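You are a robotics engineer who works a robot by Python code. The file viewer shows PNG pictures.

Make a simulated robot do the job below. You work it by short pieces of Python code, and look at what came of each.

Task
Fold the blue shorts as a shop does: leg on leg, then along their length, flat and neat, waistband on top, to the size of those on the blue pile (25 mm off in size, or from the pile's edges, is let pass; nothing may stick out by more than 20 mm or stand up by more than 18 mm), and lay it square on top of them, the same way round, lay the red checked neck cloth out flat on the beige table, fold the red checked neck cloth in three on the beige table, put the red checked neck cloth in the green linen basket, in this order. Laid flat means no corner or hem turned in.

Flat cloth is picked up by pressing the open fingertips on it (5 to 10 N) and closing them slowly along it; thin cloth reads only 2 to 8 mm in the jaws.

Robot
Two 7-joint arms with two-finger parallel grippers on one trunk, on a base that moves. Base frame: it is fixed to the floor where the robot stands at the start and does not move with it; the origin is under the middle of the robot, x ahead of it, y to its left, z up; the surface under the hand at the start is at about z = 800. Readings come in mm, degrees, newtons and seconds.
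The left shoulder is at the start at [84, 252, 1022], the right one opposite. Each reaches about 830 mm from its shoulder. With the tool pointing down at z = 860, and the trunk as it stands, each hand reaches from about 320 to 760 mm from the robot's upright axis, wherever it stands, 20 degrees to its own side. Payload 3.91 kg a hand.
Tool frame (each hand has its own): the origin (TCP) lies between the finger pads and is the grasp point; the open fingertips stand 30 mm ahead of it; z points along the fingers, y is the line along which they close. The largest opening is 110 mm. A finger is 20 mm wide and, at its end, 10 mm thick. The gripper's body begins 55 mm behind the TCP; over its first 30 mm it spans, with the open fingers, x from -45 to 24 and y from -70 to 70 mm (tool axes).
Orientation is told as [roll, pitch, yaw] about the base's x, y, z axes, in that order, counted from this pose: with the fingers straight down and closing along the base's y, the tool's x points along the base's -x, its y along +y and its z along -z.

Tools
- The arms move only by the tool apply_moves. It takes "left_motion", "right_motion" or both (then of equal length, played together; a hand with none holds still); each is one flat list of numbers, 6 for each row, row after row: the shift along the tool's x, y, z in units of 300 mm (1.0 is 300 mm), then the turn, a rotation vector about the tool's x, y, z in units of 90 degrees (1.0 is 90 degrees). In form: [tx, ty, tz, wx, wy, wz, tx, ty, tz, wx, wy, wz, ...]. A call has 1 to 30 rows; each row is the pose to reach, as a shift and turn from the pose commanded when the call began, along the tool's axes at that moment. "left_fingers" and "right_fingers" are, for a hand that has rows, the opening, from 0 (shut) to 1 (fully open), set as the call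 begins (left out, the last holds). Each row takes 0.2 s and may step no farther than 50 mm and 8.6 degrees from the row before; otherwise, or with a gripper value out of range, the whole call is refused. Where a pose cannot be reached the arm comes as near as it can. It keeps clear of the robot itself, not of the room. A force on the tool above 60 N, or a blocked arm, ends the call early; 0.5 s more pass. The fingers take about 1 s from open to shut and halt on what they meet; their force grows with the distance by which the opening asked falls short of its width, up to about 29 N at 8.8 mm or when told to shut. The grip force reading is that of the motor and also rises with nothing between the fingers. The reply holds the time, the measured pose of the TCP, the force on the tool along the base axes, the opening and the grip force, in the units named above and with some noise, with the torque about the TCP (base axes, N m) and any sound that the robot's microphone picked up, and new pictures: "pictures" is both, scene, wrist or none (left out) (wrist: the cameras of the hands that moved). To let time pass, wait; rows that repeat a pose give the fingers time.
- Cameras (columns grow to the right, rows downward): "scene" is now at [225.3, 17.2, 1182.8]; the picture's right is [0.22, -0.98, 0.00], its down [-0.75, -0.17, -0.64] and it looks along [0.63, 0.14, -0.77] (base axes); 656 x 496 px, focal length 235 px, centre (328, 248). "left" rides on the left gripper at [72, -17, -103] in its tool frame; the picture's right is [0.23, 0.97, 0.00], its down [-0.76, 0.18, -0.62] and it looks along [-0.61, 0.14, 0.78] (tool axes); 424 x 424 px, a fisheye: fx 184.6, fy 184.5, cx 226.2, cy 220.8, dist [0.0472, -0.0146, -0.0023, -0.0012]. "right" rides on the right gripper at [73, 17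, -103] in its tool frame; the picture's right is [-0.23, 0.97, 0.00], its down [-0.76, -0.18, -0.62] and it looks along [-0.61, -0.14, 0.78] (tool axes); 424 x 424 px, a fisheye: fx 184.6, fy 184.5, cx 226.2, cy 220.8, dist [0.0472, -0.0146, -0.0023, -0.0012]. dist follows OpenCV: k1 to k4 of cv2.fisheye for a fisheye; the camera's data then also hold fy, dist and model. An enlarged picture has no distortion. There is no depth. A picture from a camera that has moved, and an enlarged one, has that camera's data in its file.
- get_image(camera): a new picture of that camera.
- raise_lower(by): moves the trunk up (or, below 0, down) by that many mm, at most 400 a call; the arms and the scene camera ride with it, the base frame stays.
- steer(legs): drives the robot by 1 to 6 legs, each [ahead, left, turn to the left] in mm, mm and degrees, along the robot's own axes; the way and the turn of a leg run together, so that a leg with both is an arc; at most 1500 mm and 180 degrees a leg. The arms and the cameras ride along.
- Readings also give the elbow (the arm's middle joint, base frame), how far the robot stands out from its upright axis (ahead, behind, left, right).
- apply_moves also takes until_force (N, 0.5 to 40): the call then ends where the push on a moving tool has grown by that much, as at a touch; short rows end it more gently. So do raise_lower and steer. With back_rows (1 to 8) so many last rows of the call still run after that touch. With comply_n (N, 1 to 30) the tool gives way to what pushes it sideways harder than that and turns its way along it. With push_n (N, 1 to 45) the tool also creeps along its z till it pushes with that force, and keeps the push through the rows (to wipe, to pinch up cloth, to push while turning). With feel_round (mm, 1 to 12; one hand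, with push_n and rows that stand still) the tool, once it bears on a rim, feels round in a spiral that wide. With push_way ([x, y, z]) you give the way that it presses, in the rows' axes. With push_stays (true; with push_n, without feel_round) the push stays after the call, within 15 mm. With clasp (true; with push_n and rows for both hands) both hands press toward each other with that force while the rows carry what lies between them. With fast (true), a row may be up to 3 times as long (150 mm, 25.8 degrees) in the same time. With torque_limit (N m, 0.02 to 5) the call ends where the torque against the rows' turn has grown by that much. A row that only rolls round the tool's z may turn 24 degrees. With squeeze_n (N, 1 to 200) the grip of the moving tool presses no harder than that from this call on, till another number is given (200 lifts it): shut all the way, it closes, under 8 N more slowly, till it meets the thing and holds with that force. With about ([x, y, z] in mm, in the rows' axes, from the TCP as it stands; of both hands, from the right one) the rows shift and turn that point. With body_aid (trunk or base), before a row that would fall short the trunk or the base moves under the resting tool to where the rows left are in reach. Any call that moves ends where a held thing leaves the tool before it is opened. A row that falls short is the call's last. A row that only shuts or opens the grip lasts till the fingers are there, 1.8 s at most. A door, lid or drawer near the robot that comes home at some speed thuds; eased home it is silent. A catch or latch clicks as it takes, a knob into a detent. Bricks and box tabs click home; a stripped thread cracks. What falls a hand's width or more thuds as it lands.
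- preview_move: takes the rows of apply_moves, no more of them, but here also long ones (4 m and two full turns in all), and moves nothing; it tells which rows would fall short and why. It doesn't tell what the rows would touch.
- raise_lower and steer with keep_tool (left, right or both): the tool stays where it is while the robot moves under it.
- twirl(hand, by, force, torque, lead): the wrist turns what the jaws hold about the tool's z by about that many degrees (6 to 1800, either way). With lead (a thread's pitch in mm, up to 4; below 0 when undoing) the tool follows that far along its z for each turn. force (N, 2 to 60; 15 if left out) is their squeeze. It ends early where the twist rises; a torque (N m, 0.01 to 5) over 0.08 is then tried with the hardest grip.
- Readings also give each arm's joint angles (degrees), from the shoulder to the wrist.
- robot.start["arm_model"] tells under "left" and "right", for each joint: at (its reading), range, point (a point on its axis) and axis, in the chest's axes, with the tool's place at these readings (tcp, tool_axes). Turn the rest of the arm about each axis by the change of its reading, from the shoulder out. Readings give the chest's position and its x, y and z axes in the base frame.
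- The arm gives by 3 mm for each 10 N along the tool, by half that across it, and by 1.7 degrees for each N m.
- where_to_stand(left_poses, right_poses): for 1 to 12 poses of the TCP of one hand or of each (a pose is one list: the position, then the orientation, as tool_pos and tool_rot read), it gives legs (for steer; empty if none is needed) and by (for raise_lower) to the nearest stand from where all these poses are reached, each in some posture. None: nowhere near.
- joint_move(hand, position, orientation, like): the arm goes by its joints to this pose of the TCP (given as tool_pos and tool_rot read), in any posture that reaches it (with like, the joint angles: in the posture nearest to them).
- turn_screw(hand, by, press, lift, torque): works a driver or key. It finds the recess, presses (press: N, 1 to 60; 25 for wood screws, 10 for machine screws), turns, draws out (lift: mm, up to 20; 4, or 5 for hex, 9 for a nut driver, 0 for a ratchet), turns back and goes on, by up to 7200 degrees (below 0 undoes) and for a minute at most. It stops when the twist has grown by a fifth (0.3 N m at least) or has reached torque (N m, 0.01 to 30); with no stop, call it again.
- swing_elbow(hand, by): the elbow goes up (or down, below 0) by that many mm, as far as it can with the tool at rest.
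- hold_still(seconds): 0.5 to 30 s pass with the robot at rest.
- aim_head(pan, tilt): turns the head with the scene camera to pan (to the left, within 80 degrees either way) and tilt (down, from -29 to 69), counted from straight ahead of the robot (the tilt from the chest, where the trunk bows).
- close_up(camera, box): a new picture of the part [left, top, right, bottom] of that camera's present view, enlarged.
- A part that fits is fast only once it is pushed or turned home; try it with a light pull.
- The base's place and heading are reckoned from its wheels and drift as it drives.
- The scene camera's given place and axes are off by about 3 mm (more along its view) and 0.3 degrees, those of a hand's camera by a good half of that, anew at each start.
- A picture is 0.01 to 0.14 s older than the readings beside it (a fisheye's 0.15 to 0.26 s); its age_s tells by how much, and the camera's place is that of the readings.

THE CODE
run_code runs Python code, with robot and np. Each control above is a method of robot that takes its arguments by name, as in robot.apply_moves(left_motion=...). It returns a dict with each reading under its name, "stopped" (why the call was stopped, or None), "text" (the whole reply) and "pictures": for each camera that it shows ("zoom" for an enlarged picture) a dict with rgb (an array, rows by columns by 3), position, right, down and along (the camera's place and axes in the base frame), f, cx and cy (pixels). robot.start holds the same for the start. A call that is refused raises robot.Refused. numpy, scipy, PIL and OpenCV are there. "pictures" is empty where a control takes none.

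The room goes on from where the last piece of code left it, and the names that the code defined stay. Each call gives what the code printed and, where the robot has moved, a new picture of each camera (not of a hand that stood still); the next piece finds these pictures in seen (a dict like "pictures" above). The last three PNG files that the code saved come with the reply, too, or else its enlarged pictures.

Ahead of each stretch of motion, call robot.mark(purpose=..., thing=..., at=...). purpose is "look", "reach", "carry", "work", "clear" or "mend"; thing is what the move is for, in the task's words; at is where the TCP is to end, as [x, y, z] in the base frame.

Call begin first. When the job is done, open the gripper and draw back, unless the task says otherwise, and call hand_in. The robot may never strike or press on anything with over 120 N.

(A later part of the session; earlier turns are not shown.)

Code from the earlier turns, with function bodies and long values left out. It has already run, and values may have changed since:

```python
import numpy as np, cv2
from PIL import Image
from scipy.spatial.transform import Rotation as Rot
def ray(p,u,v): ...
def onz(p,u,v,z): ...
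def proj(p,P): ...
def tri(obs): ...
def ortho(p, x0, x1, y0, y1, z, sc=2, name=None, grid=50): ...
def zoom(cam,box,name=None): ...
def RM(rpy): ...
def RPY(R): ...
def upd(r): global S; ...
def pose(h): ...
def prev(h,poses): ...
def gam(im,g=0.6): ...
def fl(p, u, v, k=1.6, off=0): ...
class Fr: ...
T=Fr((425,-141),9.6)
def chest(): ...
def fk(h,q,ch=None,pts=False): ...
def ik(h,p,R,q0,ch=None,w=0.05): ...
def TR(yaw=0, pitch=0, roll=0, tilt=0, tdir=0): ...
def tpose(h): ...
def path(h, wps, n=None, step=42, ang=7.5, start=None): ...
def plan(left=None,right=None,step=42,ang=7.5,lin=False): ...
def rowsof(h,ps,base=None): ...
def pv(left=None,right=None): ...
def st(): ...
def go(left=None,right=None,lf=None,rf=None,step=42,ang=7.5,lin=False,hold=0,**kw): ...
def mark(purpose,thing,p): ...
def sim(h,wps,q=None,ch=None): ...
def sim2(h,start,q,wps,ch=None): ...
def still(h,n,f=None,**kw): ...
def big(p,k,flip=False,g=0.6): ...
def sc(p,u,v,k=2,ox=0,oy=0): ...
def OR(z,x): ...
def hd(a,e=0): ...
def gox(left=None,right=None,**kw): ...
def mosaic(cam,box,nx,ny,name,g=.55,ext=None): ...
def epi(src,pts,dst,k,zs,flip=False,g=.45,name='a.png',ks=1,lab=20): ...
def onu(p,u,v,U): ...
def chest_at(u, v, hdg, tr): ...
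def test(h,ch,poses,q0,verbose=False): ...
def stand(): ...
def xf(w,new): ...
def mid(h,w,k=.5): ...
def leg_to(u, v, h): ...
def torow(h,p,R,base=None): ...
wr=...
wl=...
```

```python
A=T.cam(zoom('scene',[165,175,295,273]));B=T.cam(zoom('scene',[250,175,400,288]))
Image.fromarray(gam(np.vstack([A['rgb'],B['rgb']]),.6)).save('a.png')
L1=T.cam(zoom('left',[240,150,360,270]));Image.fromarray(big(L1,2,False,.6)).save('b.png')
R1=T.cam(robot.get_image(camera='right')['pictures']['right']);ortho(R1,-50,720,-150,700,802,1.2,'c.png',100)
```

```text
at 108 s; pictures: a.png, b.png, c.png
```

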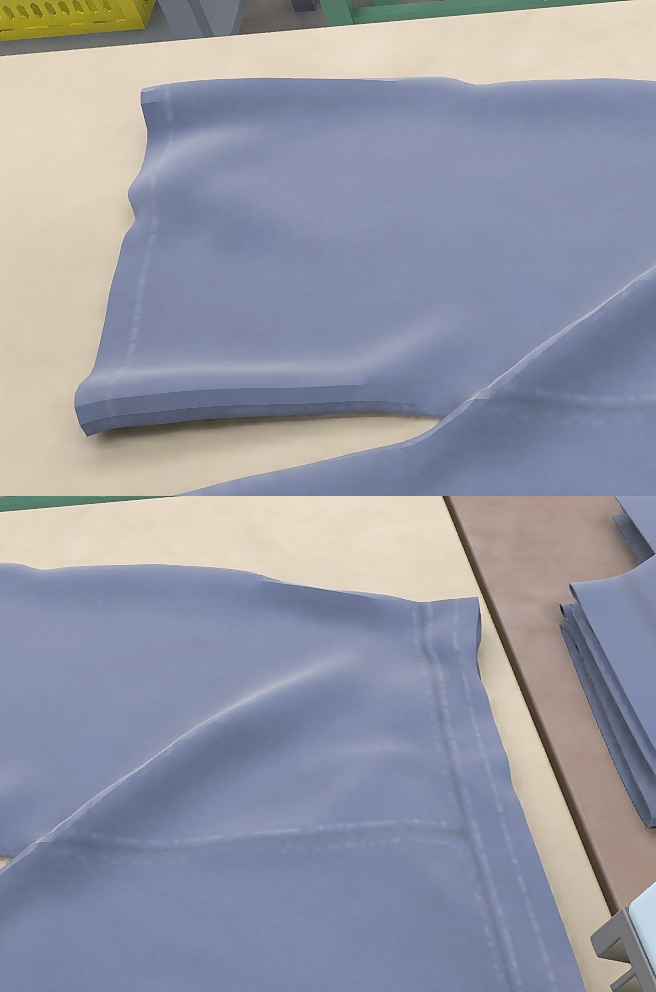

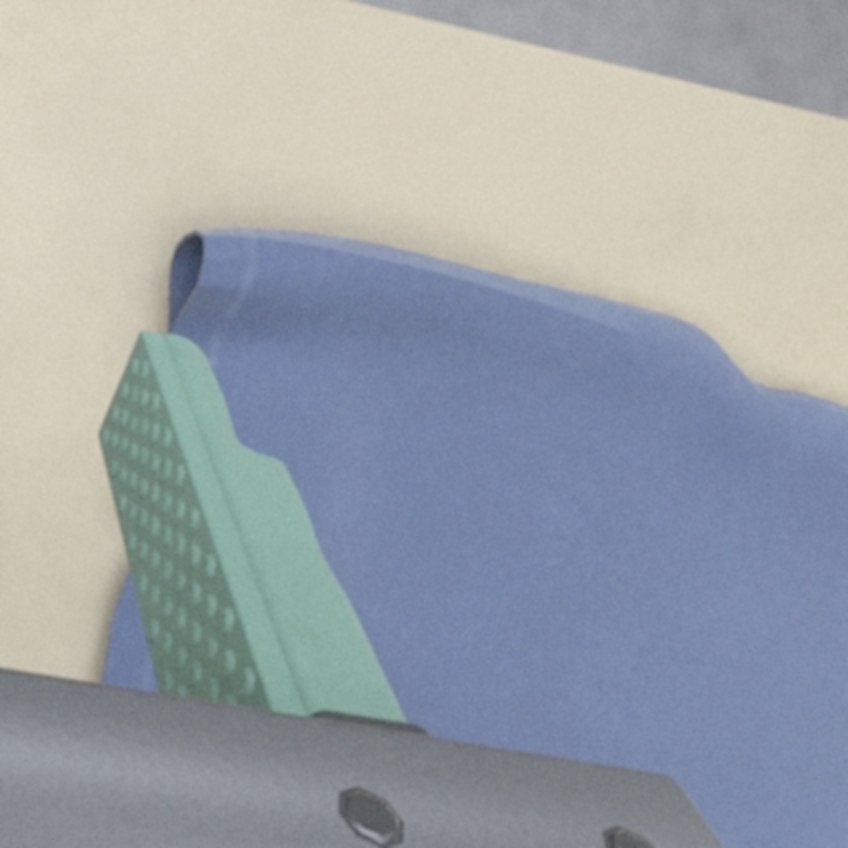

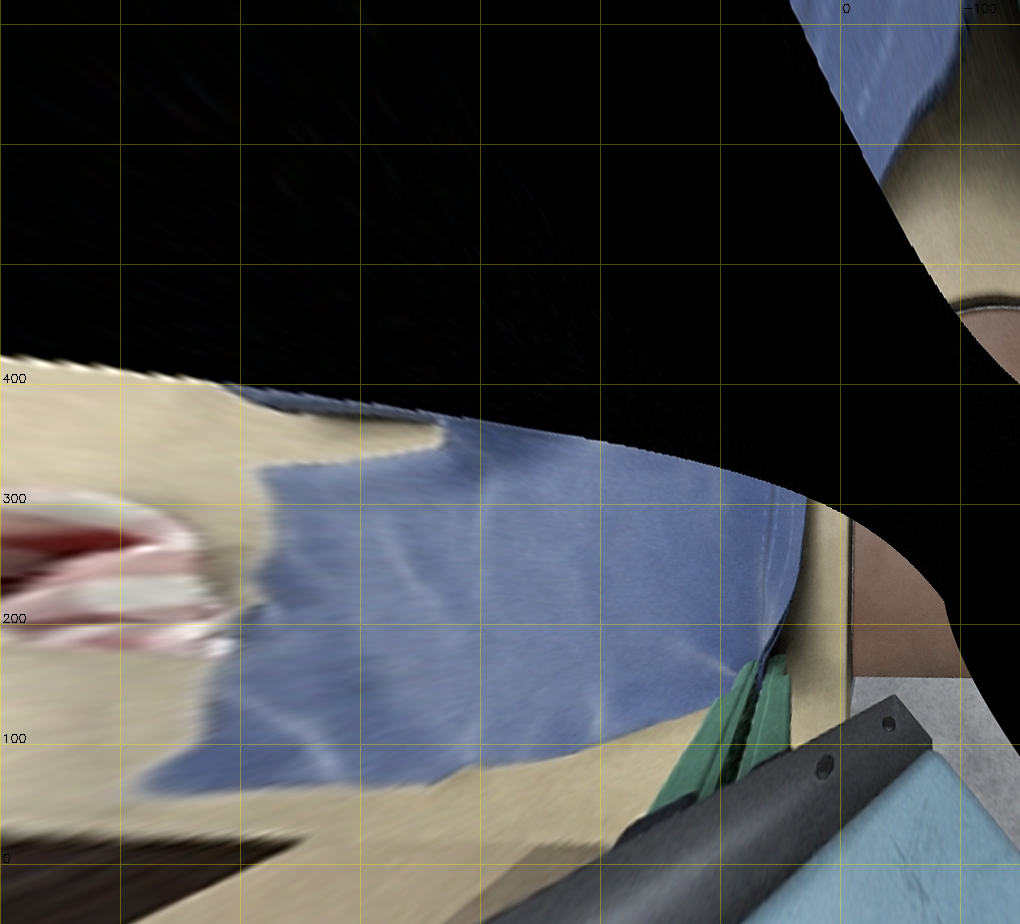

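```python
Rs=TR(-180,tilt=36,tdir=0)
print(pv([([596,462,850],Rs),([620,476,832],Rs)]))
mark('work','blue shorts',[618,475,833])
r=gox([([585,490,900],Rs),([596,462,850],Rs)],lf=25,step=35)
if r:
    go([([596,462,825],Rs)],step=6,until_force=3.5);st()
```

```text
every row is in reach
["left joints allow a turn about the tool's z of: [50.0, -310.0]"]
["left joints allow a turn about the tool's z of: [50.0, -310.0]", "stopped in row 5 (left hand): the force on the tool changed by as much as was asked; the commanded pose now lies on the row's line, as far along as the tool got"]
left [595.8 462.  834.7] [  -0.2   36.1 -179.8] F [-0.4 -2.   2.2] gap 24.5 0.1 q [ 117   60  -99   78   61  -52 -126] elb [ 237.8  632.3 1059. ]
right [171.3  36.8 839.3] [ -29.9   -0.1 -179.5] F [ 1.  -0.3  0.7] gap 3.5 9.0 q [ 92  34 -68 111 -91  80  48] elb [ -51.4 -263.2  948. ]
t 110.8 robot [-205.8  248.3] -22.2 trunk [-343.0, 172.0] stopped stopped in row 5 (left hand): the force on the tool changed by as much as was asked; the commanded pose now lies on the row's line, as far along as the tool got
at 111 s; pictures: scene, left
```

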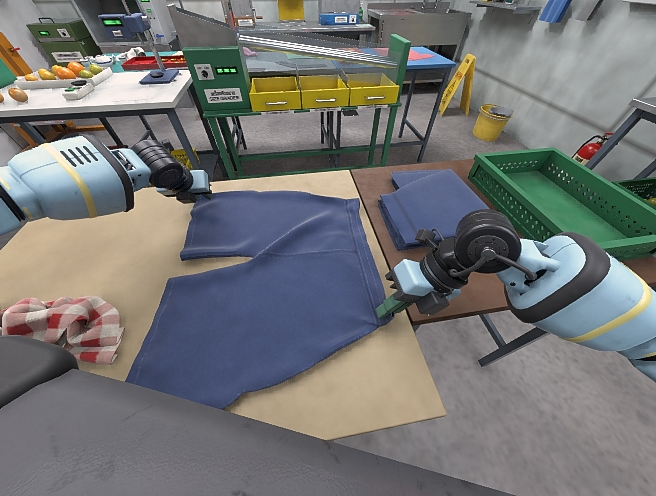

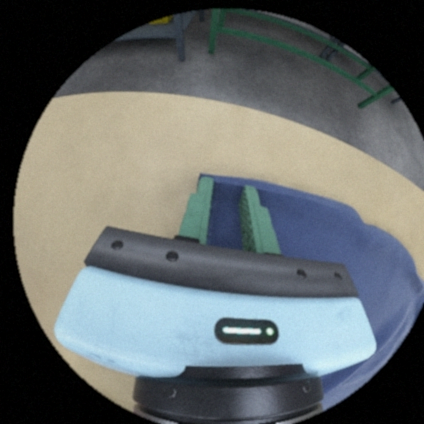

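```python
def down_in(h):
    return [float(x) for x in pose(h)[1].T@np.array([0,0,-1.])]
p,R=tpose('left')
go([(p+[0,0,0],R),(p+[22,13,0],R)],step=5,push_n=5,push_way=down_in('left'));st()
ortho(T.cam(robot.get_image(camera='scene')['pictures']['scene']),-50,720,-150,700,802,1.2,'a.png',100)
```

```text
["left joints allow a turn about the tool's z of: [40.0, -320.0]"]
left [617.2 473.2 834.1] [   0.1   36.3 -179.8] F [-1.9 -2.7  5.9] gap 24.5 0.7 q [ 116   57  -98   71   65  -49 -132] elb [ 244.3  622.1 1056. ]
right [171.1  36.9 839.4] [ -29.9   -0.1 -179.5] F [ 1.1 -0.1  0.6] gap 3.5 8.5 q [ 92  34 -68 111 -91  80  48] elb [ -51.4 -263.2  948. ]
t 112.7 robot [-205.8  248.3] -22.2 trunk [-343.0, 172.0] stopped None
at 113 s; pictures: scene, left, a.png
```

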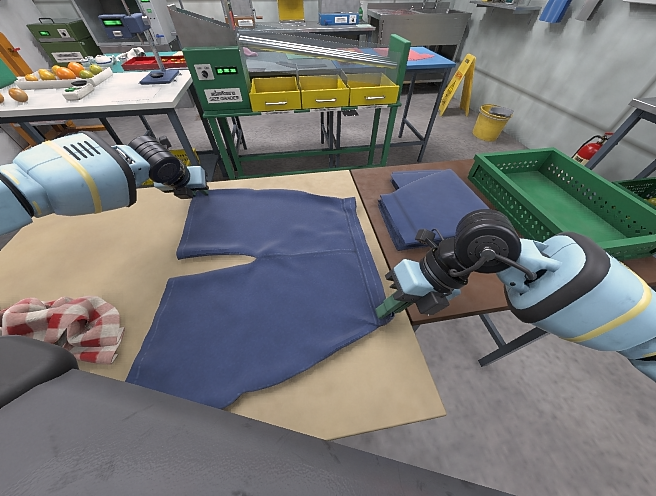

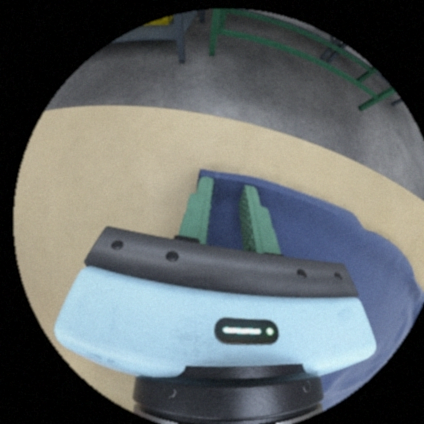

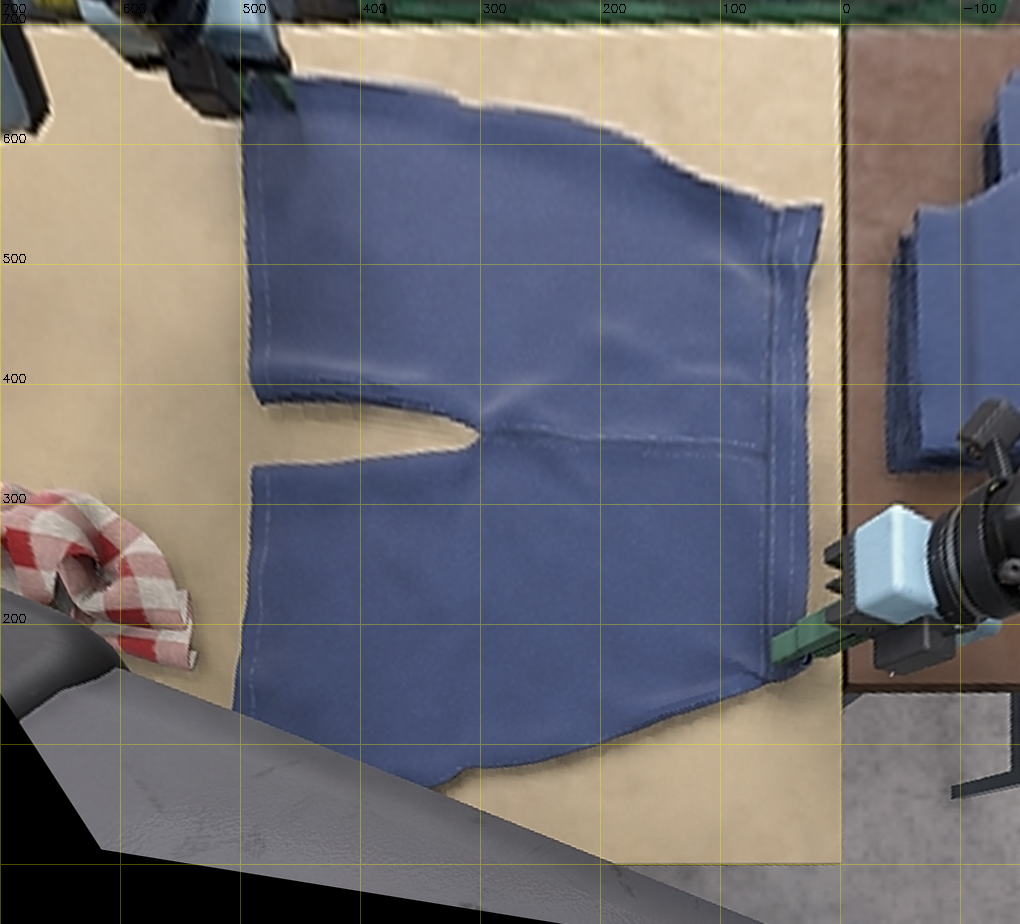

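```python
new=(-262,230,0)
p,R=tpose('left')
tgt=xf([([75,500,940],TR(-90))],new)[0]
wl=[(p+[-3,0,35],R),([450,440,970],TR(-150,tilt=18)),tgt]
mark('reach','blue shorts',[65,500,835])
r=gox(wl,lf=60,step=42)
if r:
    r=upd(robot.steer(legs=[leg_to(*new)],keep_tool='right'));st()
    ortho(T.cam(robot.get_image(camera='scene')['pictures']['scene']),-50,720,-150,700,802,1.2,'a.png',100)
    ortho(T.cam(robot.get_image(camera='left')['pictures']['left']),-30,250,380,620,803,3,'b.png',25)
```

```text
["left joints allow a turn about the tool's z of: [150.0, -190.0]"]
left [ 72.9 504.4 941. ] [ -0.4  -0.1 -89.6] F [ 0.  -0.3  0.1] gap 59.5 0.1 q [132  70 -90 141 101 -94 -19] elb [ -53.7  785.  1107. ]
right [173.1  39.5 838.6] [ -29.9   -0.2 -179.1] F [-0.1 -0.3  0. ] gap 3.5 8.5 q [ 84  59 -60 120 -89  72  54] elb [ -19.  -292.8  976. ]
t 119.5 robot [-264.1  226.1] 0.8 trunk [-343.0, 171.0] stopped None
at 120 s; pictures: scene, left, a.png, b.png
```

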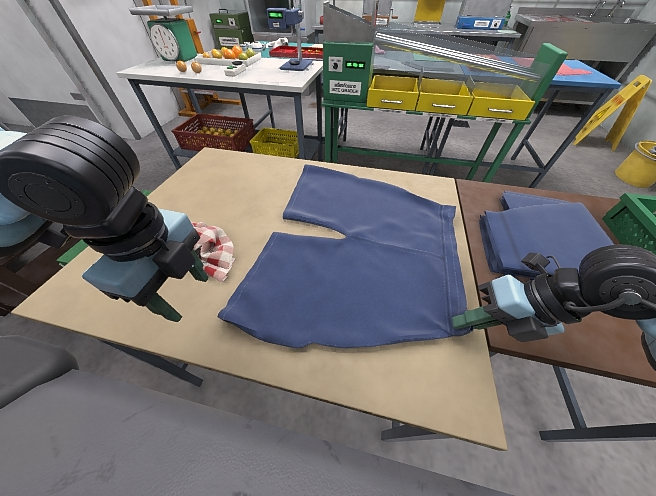

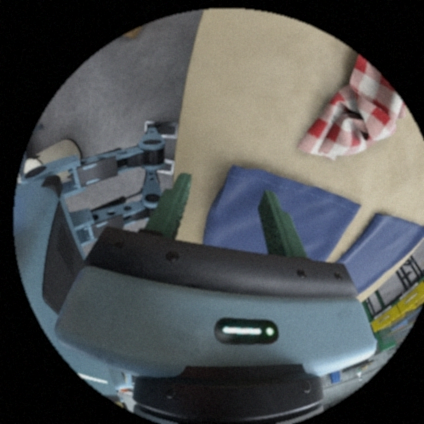

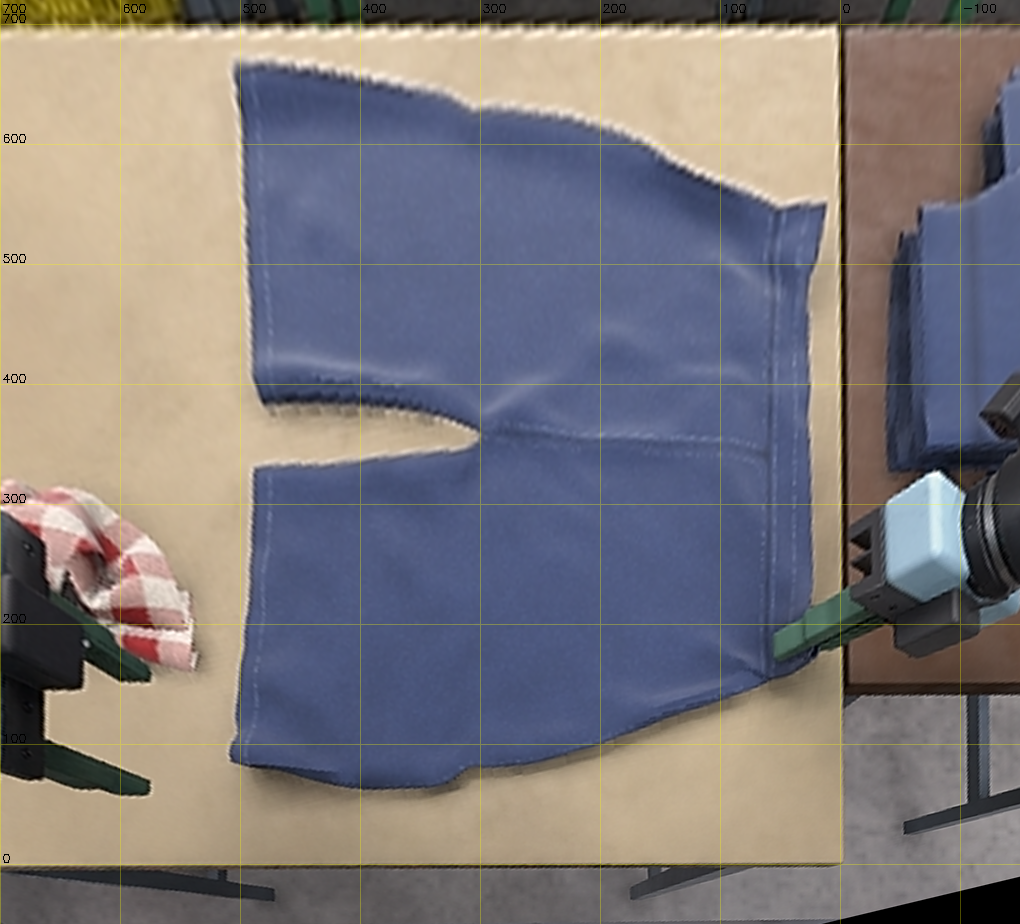

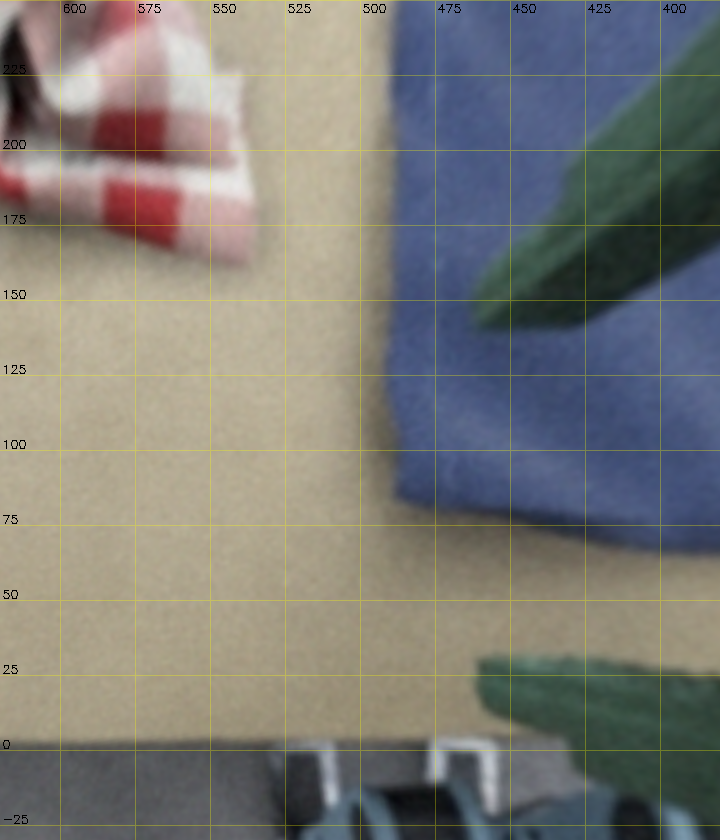

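```python
Rg=TR(-90)
r=gox([([88,482,880],Rg),([90,474,848],Rg)],lf=46,step=30)
if r:
    go([([90,474,822],Rg)],step=6,until_force=4);st()
    L1=T.cam(zoom('left',[170,120,290,240]));Image.fromarray(big(L1,2,False,.6)).save('b.png')
```

```text
["left joints allow a turn about the tool's z of: [150.0, -180.0]"]
["left joints allow a turn about the tool's z of: [160.0, -180.0]", "stopped in row 5 (left hand): the force on the tool changed by as much as was asked; the commanded pose now lies on the row's line, as far along as the tool got"]
left [ 89.9 473.7 833.8] [  0.1   0.2 -90.1] F [-0.1 -0.3  1.9] gap 45.8 0.3 q [118  62 -99 138  80 -83 -14] elb [ -10.9  762.3 1066. ]
right [172.9  39.8 839.5] [ -29.9   -0.1 -179.1] F [-0.1 -0.1  0.4] gap 3.5 8.7 q [ 84  59 -60 120 -89  72  54] elb [ -19.  -292.8  976. ]
t 122.2 robot [-264.1  226. ] 0.8 trunk [-343.0, 171.0] stopped stopped in row 5 (left hand): the force on the tool changed by as much as was asked; the commanded pose now lies on the row's line, as far along as the tool got
at 122 s; pictures: scene, left, b.png
```

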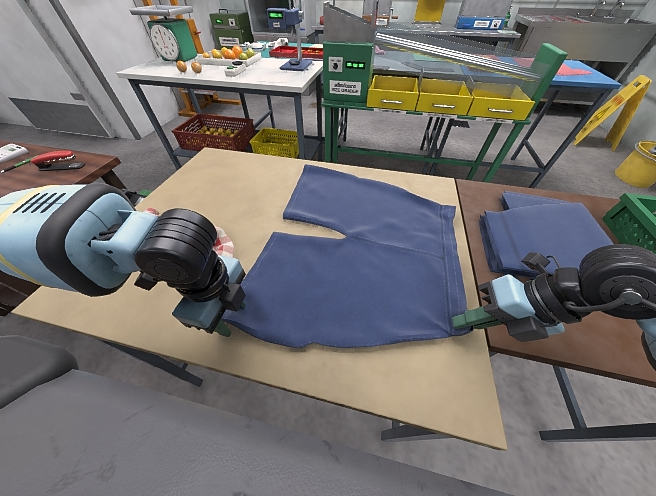

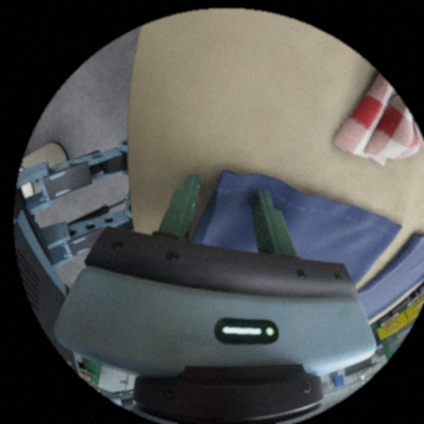

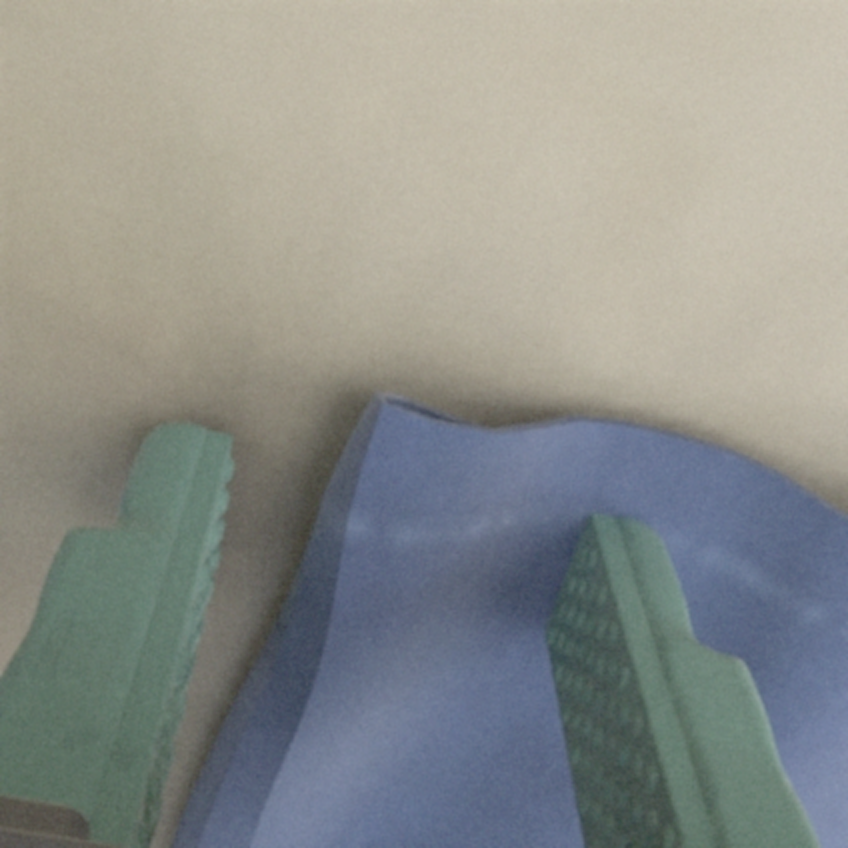

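```python
p,R=tpose('left')
go([(p+[14,0,0],R)],lf=0,step=5,hold=3,push_n=6);st()
L1=T.cam(zoom('left',[170,120,290,240]));Image.fromarray(big(L1,2,False,.6)).save('b.png')
```

```text
["left joints allow a turn about the tool's z of: [150.0, -190.0]"]
left [103.7 473.5 833.5] [  0.2  -0.1 -90.1] F [-1.7 -0.5  5.3] gap 2.8 29.1 q [118  61 -99 135  81 -83 -16] elb [  -6.4  759.7 1065.1]
right [172.9  39.9 839.8] [ -29.9   -0.1 -179.1] F [ 0.1  0.1 -0.1] gap 3.5 8.8 q [ 85  59 -60 120 -89  72  54] elb [ -19.  -292.8  976. ]
t 123.7 robot [-264.1  226. ] 0.8 trunk [-343.0, 171.0] stopped None
at 124 s; pictures: scene, left, b.png
```

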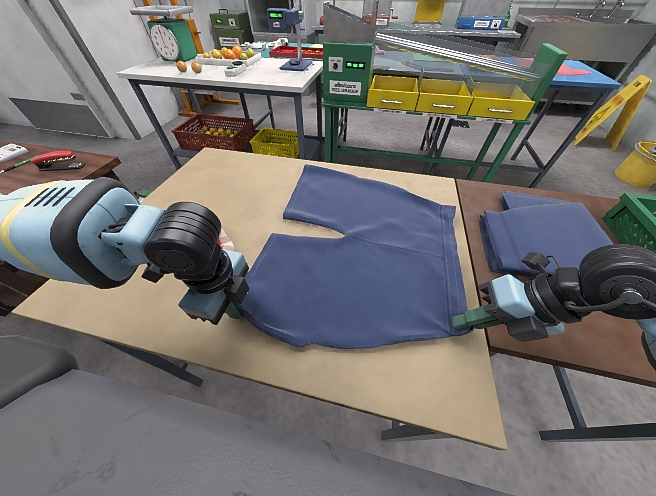

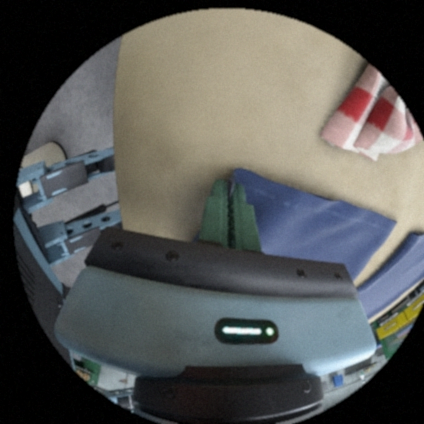

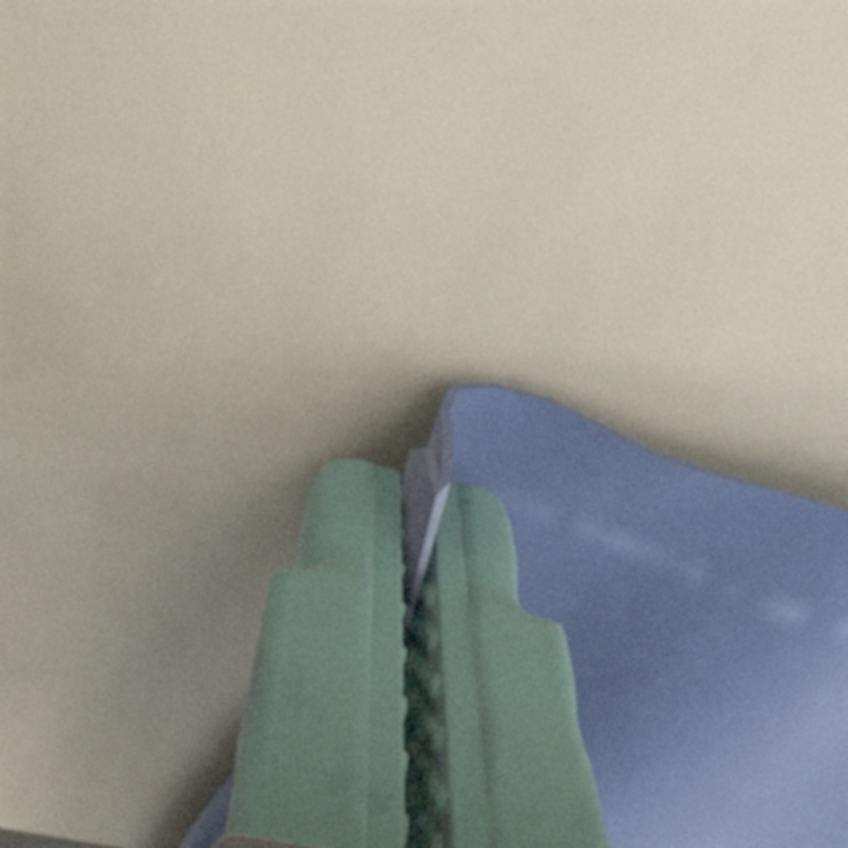

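```python
L1=T.cam(robot.get_image(camera='left')['pictures']['left'])
im=big(L1,3,False,.6).copy()
for uu,col in ((-264,(255,0,0)),(-164,(0,255,0)),(-100,(255,255,0))):
    for z in range(300,1150,50):
        q=(proj(L1,[uu,330,z])+.5)*3
        cv2.circle(im,(int(q[0]),int(q[1])),3,col,-1)
        if z%100==0: cv2.putText(im,str(z),(int(q[0])+4,int(q[1])),0,.4,col,1)
Image.fromarray(im[300:1100,:700]).save('a.png')
```

```text
at 124 s; pictures: a.png
```

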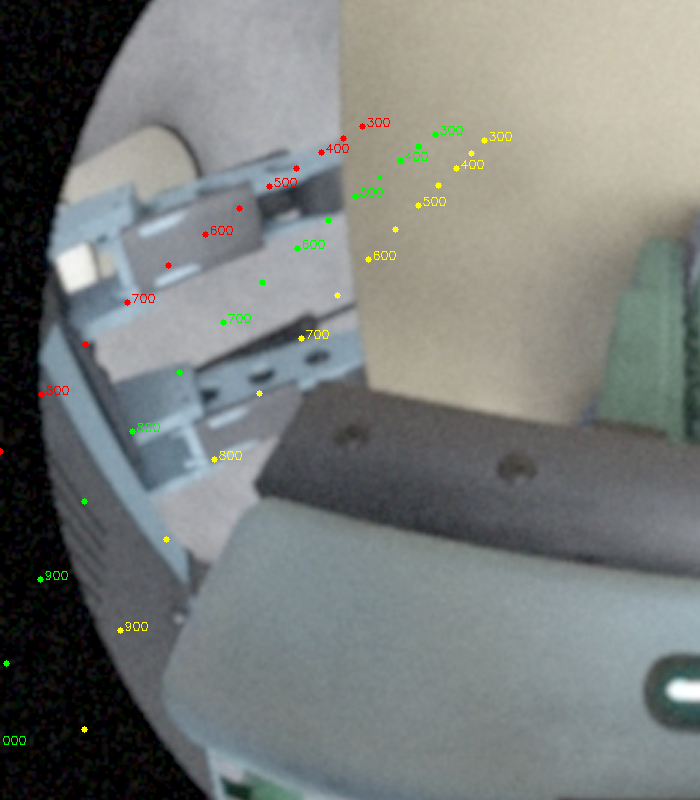

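```python
def RR(roll,tilt,td=90):
    # right hand: leaning toward +v, rolled about its own z from the start pose
    return TR(-180,tilt=tilt,tdir=td)@Rot.from_euler('z',roll,degrees=True).as_matrix()
wl=[([125,474,885],TR(-90,tilt=5)),([200,474,970],TR(-90,tilt=12)),([295,474,1030],TR(-90,tilt=15))]
wr=[([180,36,868],RR(15,38)),([225,32,915],RR(40,50)),([275,30,945],RR(62,58))]
wl2=[([470,477,1000],TR(-90,tilt=15)),([555,480,920],TR(-90,tilt=17)),([600,482,862],TR(-90,tilt=18))]
wr2=[([425,32,925],RR(100,58)),([470,36,885],RR(120,52)),([492,38,858],RR(135,48))]
q1=sim('left',wl);q2=sim('right',wr);print(pv(wl,wr))
u0,v0,h0=stand();new=(u0+120,v0,h0)
sim2('left',wl[-1],q1,xf(wl2,new));sim2('right',wr[-1],q2,xf(wr2,new))
print(pv(wl+xf(wl2,new),wr+xf(wr2,new)))
```

```text
left [125. 474. 885.] [124  61 -95 135  85 -86 -16] err 0.0 0.0 elbow [  -7.4  759.8 1087.8]
left [200. 474. 970.] [133  56 -90 123  90 -90 -24] err 0.0 0.0 elbow [  11.6  742.5 1124.2]
left [ 295.  474. 1030.] [138  46 -89 100  91 -91 -37] err 0.0 0.0 elbow [  47.8  702.6 1152. ]
right [180.  36. 868.] [ 84  62 -56 119 -81  68  64] err 0.0 0.0 elbow [ -31.6 -303.2  984.5]
right [225.  32. 915.] [ 86  60 -53 108 -66  67  78] err 0.0 0.0 elbow [ -18.5 -296.4  986.8]
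right [275.  30. 945.] [ 91  54 -53  95 -58  69  93] err 0.0 0.0 elbow [   9.5 -277.2  987. ]
every row is in reach
left [ 350.  477. 1000.] [135  41 -92  88  89 -86 -44] err 0.0 0.0 elbow [  70.6  678.4 1142.1]
left [435. 480. 920.] [125  30 -93  65  84 -76 -55] err 0.0 0.0 elbow [ 108.1  627.2 1098.8]
left [480. 482. 862.] [118  21 -91  45  82 -70 -65] err 0.0 0.0 elbow [ 128.1  576.4 1062.4]
right [305.  32. 925.] [ 96  51 -61  87 -55  68 124] err 0.0 0.0 elbow [  29.  -263.7  994.6]
right [350.  36. 885.] [103  44 -72  73 -56  69 138] err 0.0 0.0 elbow [  64.5 -230.9 1005.9]
right [372.  38. 858.] [109  40 -84  65 -51  67 148] err 0.0 0.0 elbow [  84.7 -209.6 1022.7]
every row is in reach
at 124 s; pictures: scene
```

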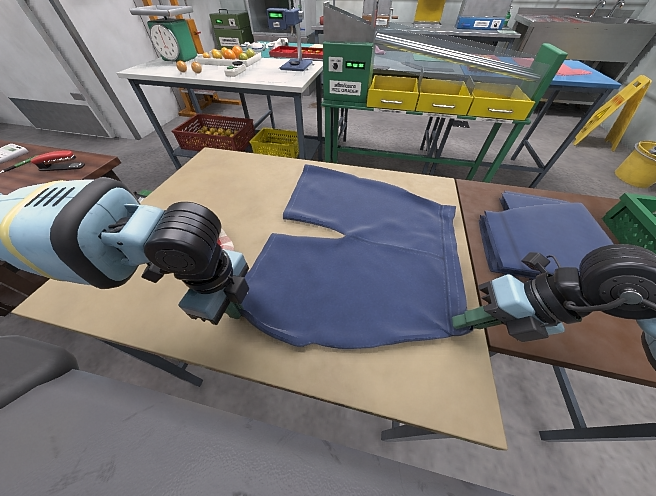

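```python
mark('work','blue shorts',[600,482,850])
gox(wl,wr,step=25,ang=7);st()
```

```text
["left joints allow a turn about the tool's z of: [130.0, -210.0]", "right joints allow a turn about the tool's z of: [90.0, -270.0]"]
left [ 296.2  475.2 1028.9] [ 14.8   0.  -89.6] F [-0.2 -1.4  0. ] gap 2.8 29.3 q [136  46 -86 100  90 -93 -36] elb [  50.8  702.4 1144. ]
right [275.7  30.4 944.5] [-36.8 -48.4 135.1] F [-0.6  0.  -0.4] gap 3.8 9.0 q [ 90  54 -51  95 -59  70  93] elb [  10.3 -274.5  983.1]
t 126.5 robot [-264.1  226. ] 0.8 trunk [-343.0, 171.0] stopped None
at 126 s; pictures: scene, right, left
```

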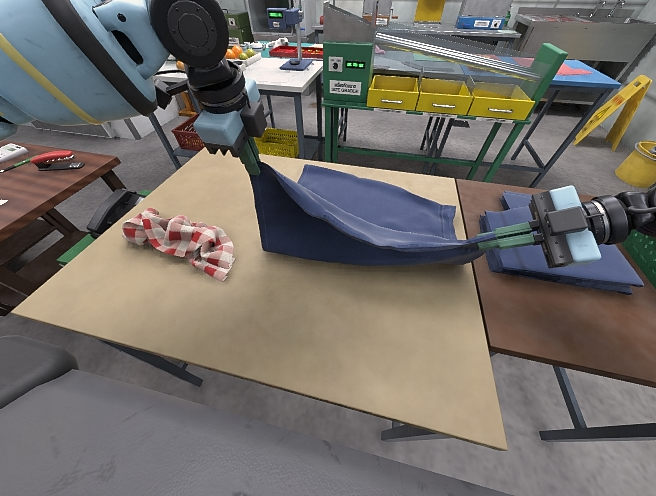

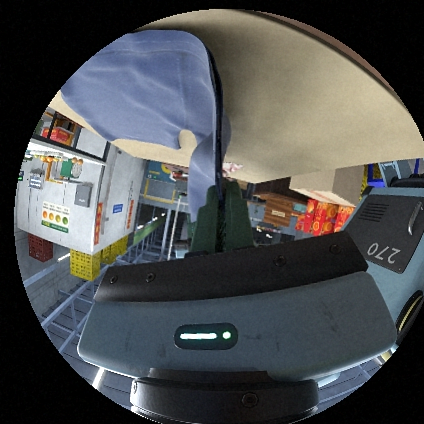

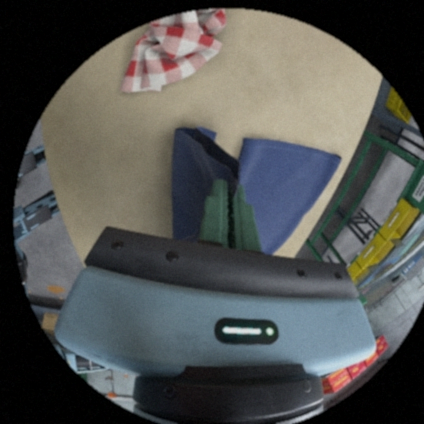

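```python
A=T.cam(zoom('scene',[240,130,500,326]));Image.fromarray(big(A,1.8,False,.55)).save('a.png')
R1=T.cam(zoom('right',[120,60,300,240]));L1=T.cam(zoom('left',[140,100,320,280]))
Image.fromarray(np.hstack([big(L1,1.6,False,.55),big(R1,1.6,True,.55)])).save('b.png')
```

```text
at 128 s; pictures: a.png, b.png
```

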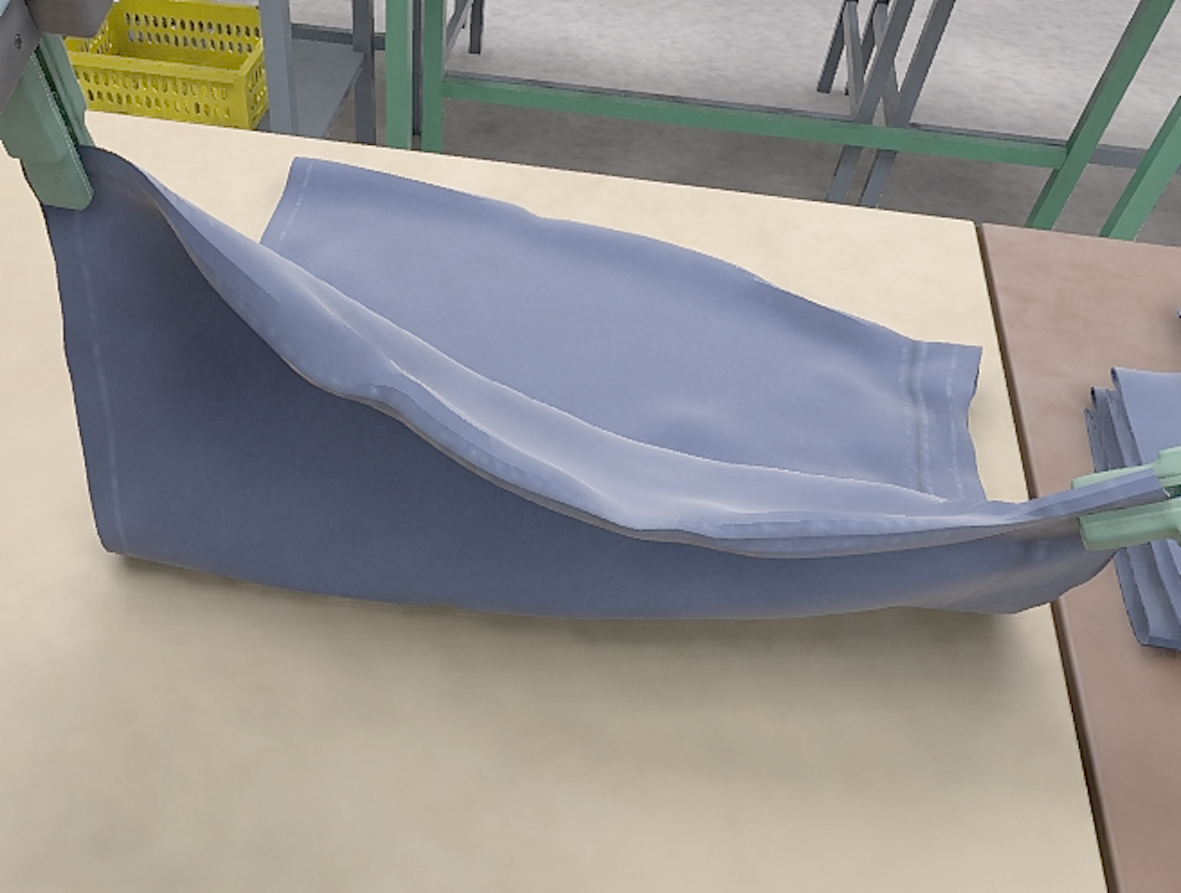

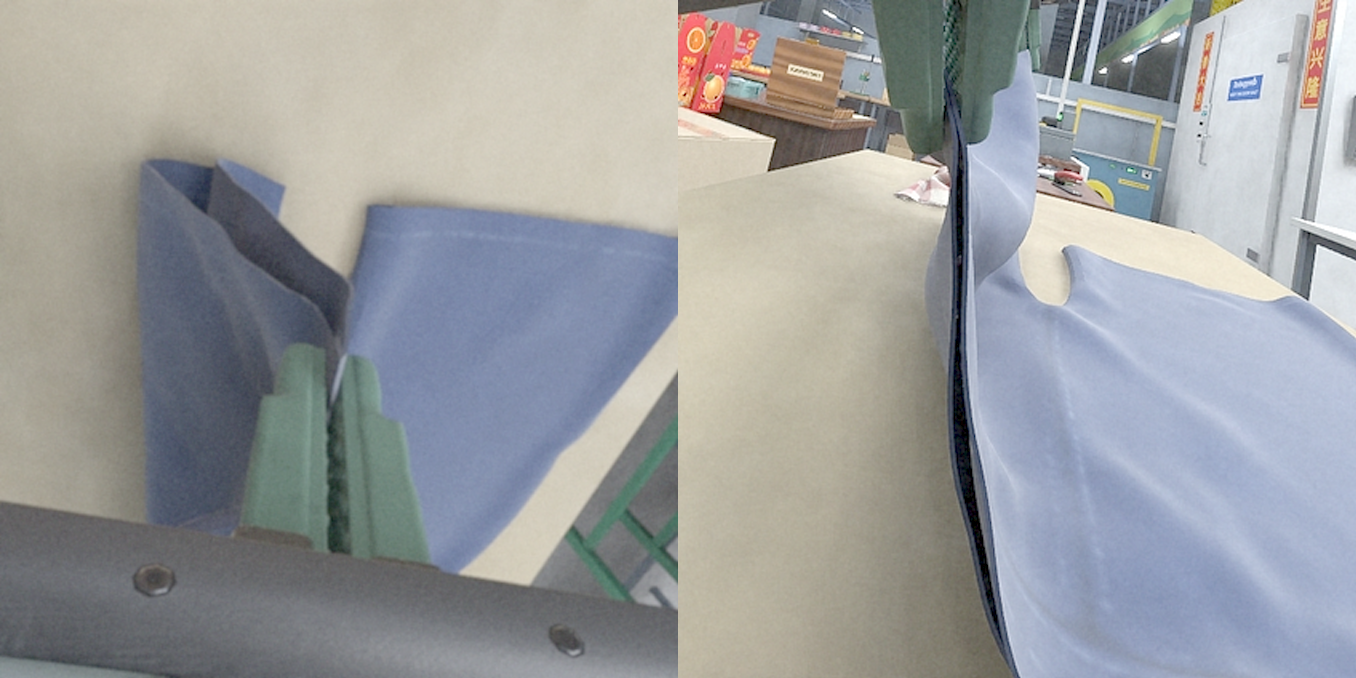

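```python
gox([([303,474,1060],TR(-90,tilt=10))],[([277,34,955],RR(75,58))],step=20,ang=7)
r=upd(robot.steer(legs=[[118,0,-0.8]]));st()
A=T.cam(zoom('scene',[200,130,560,402]));Image.fromarray(big(A,1.5,False,.55)).save('a.png')
```

```text
["left joints allow a turn about the tool's z of: [130.0, -210.0]", "right joints allow a turn about the tool's z of: [70.0, -280.0]"]
left [ 368.4  470.2 1059.3] [ 10.2   0.1 -90.7] F [-0.2 -1.4 -0.3] gap 2.8 28.9 q [138  42 -85  92  95 -99 -41] elb [ 129.7  683.  1158. ]
right [339.4  30.  954.9] [-23.1 -55.2 116.8] F [-0.8 -0.1 -0.6] gap 3.8 8.7 q [ 92  54 -53  96 -58  70 107] elb [  73.9 -277.1  990.3]
t 133.0 robot [-197.9  232.8] 0.2 trunk [-343.0, 171.0] stopped stopped in leg 1: the robot was blocked (the scanner: something stands in the base's way); the commanded pose is now the measured one
at 133 s; pictures: scene, right, left, a.png
```

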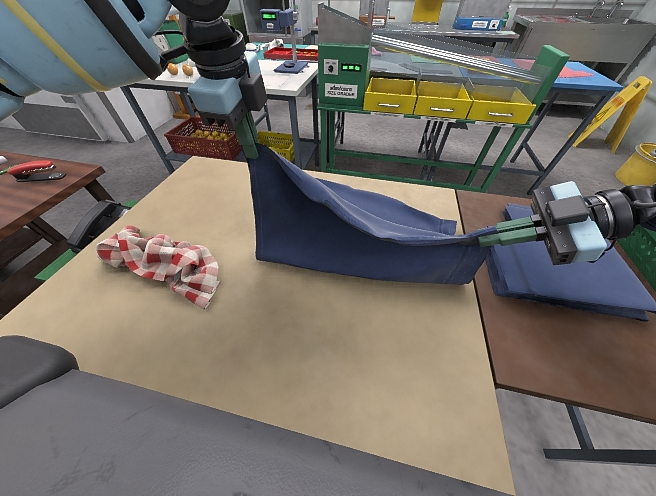

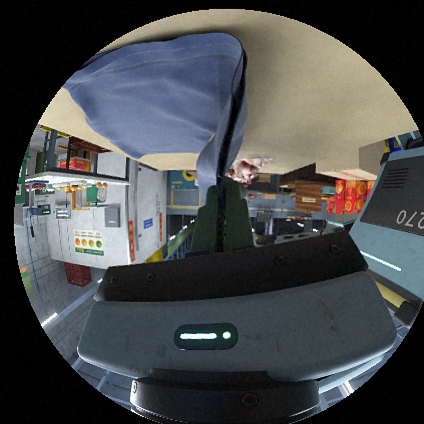

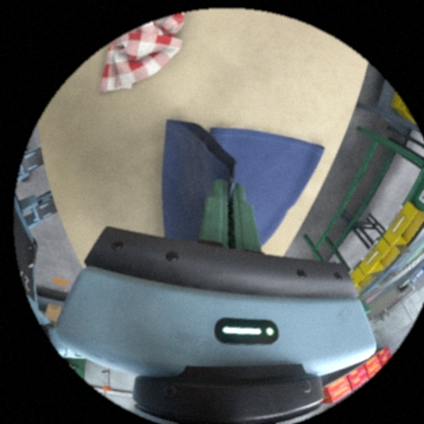

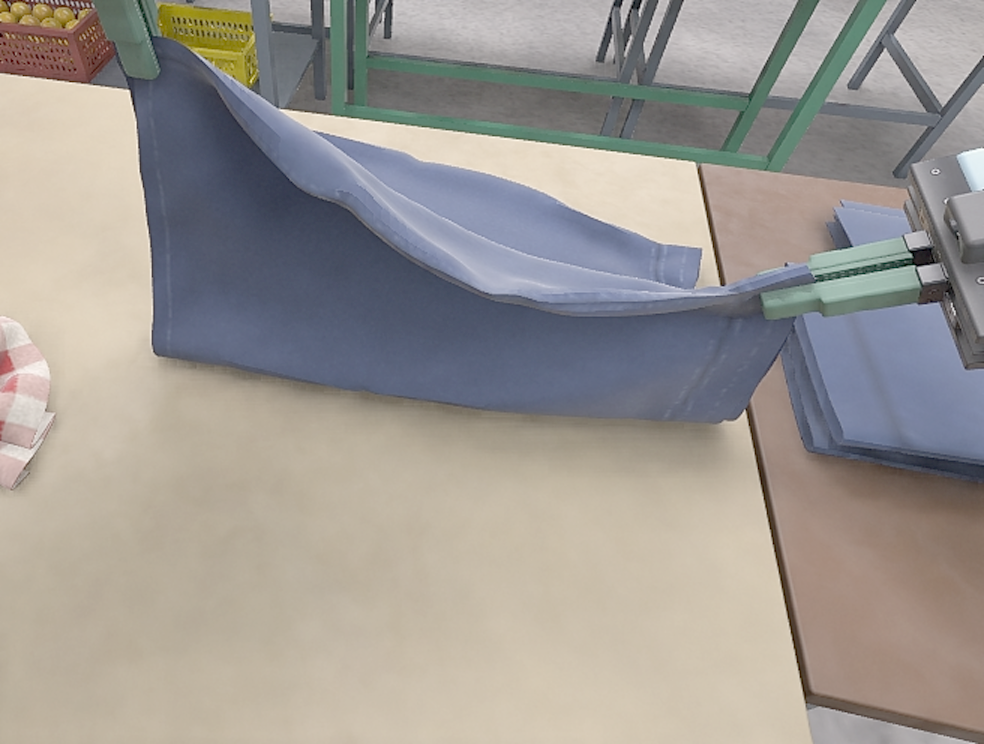

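```python
wl2=[([440,476,1045],TR(-90,tilt=14)),([520,479,985],TR(-90,tilt=22)),([570,482,915],TR(-90,tilt=30)),([592,482,862],TR(-90,tilt=35))]
wr2=[([385,36,950],RR(95,58)),([440,38,920],RR(115,56)),([474,40,885],RR(132,52)),([490,41,862],RR(145,50))]
sim('left',wl2);sim('right',wr2)
print(pv(wl2,wr2))
```

```text
left [ 440.  476. 1045.] [136  36 -88  76  90 -93 -50] err 0.0 0.0 elbow [ 151.9  652.3 1154.7]
left [520. 479. 985.] [129  29 -90  62  83 -78 -57] err 0.0 0.0 elbow [ 176.2  618.7 1122.9]
left [570. 482. 915.] [122  25 -91  53  76 -63 -59] err 0.0 0.0 elbow [ 188.4  596.5 1082.1]
left [592. 482. 862.] [116  22 -92  47  72 -53 -59] err 0.0 0.0 elbow [ 192.4  580.7 1050.4]
right [385.  36. 950.] [ 98  47 -58  83 -57  73 122] err 0.0 0.0 elbow [ 107.5 -249.   996.7]
right [440.  38. 920.] [103  38 -64  64 -57  76 133] err 0.0 0.0 elbow [ 144.7 -206.5 1003.7]
right [474.  40. 885.] [106  30 -69  48 -57  78 142] err 0.0 0.0 elbow [ 170.4 -164.9 1009.5]
right [490.  41. 862.] [107  25 -73  37 -56  79 149] err 0.0 0.0 elbow [ 184. -134. 1012.]
every row is in reach
at 133 s; pictures: scene
```

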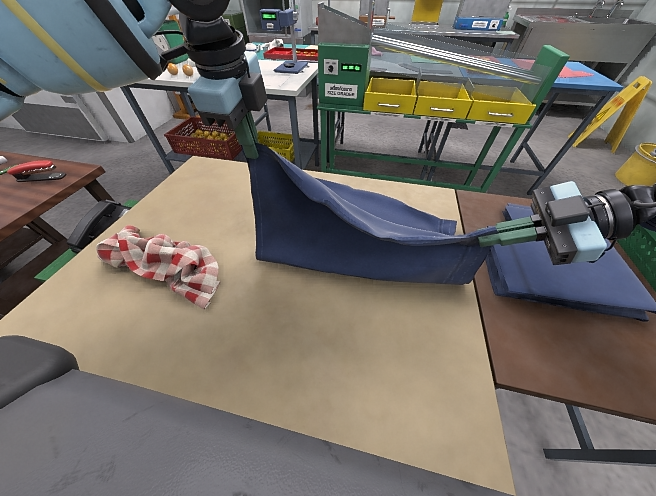

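```python
gox(wl2,wr2,step=22,ang=7);st()
A=T.cam(zoom('scene',[220,130,520,357]));Image.fromarray(big(A,1.7,False,.55)).save('a.png')
R1=T.cam(zoom('right',[120,60,300,240]));L1=T.cam(zoom('left',[140,100,320,280]))
Image.fromarray(np.hstack([big(L1,1.6,False,.55),big(R1,1.6,True,.55)])).save('b.png')
```

```text
["left joints allow a turn about the tool's z of: [110.0, -240.0]", "right joints allow a turn about the tool's z of: [20.0, -320.0]", 'stops so far: 1']
left [591.3 482.2 862.3] [ 35.    0.  -90.1] F [-0.4 -3.1  0.8] gap 2.8 29.0 q [116  22 -90  47  71 -53 -59] elb [ 191.8  582.1 1047.9]
right [490.   41.3 862.7] [ 44.2 -26.   24.2] F [-0.  -0.2  0.5] gap 3.8 8.8 q [106  24 -69  37 -60  80 150] elb [ 183.4 -132.3 1008. ]
t 136.5 robot [-197.8  232.7] 0.2 trunk [-343.0, 171.0] stopped None
at 136 s; pictures: scene, right, left, a.png, b.png
```

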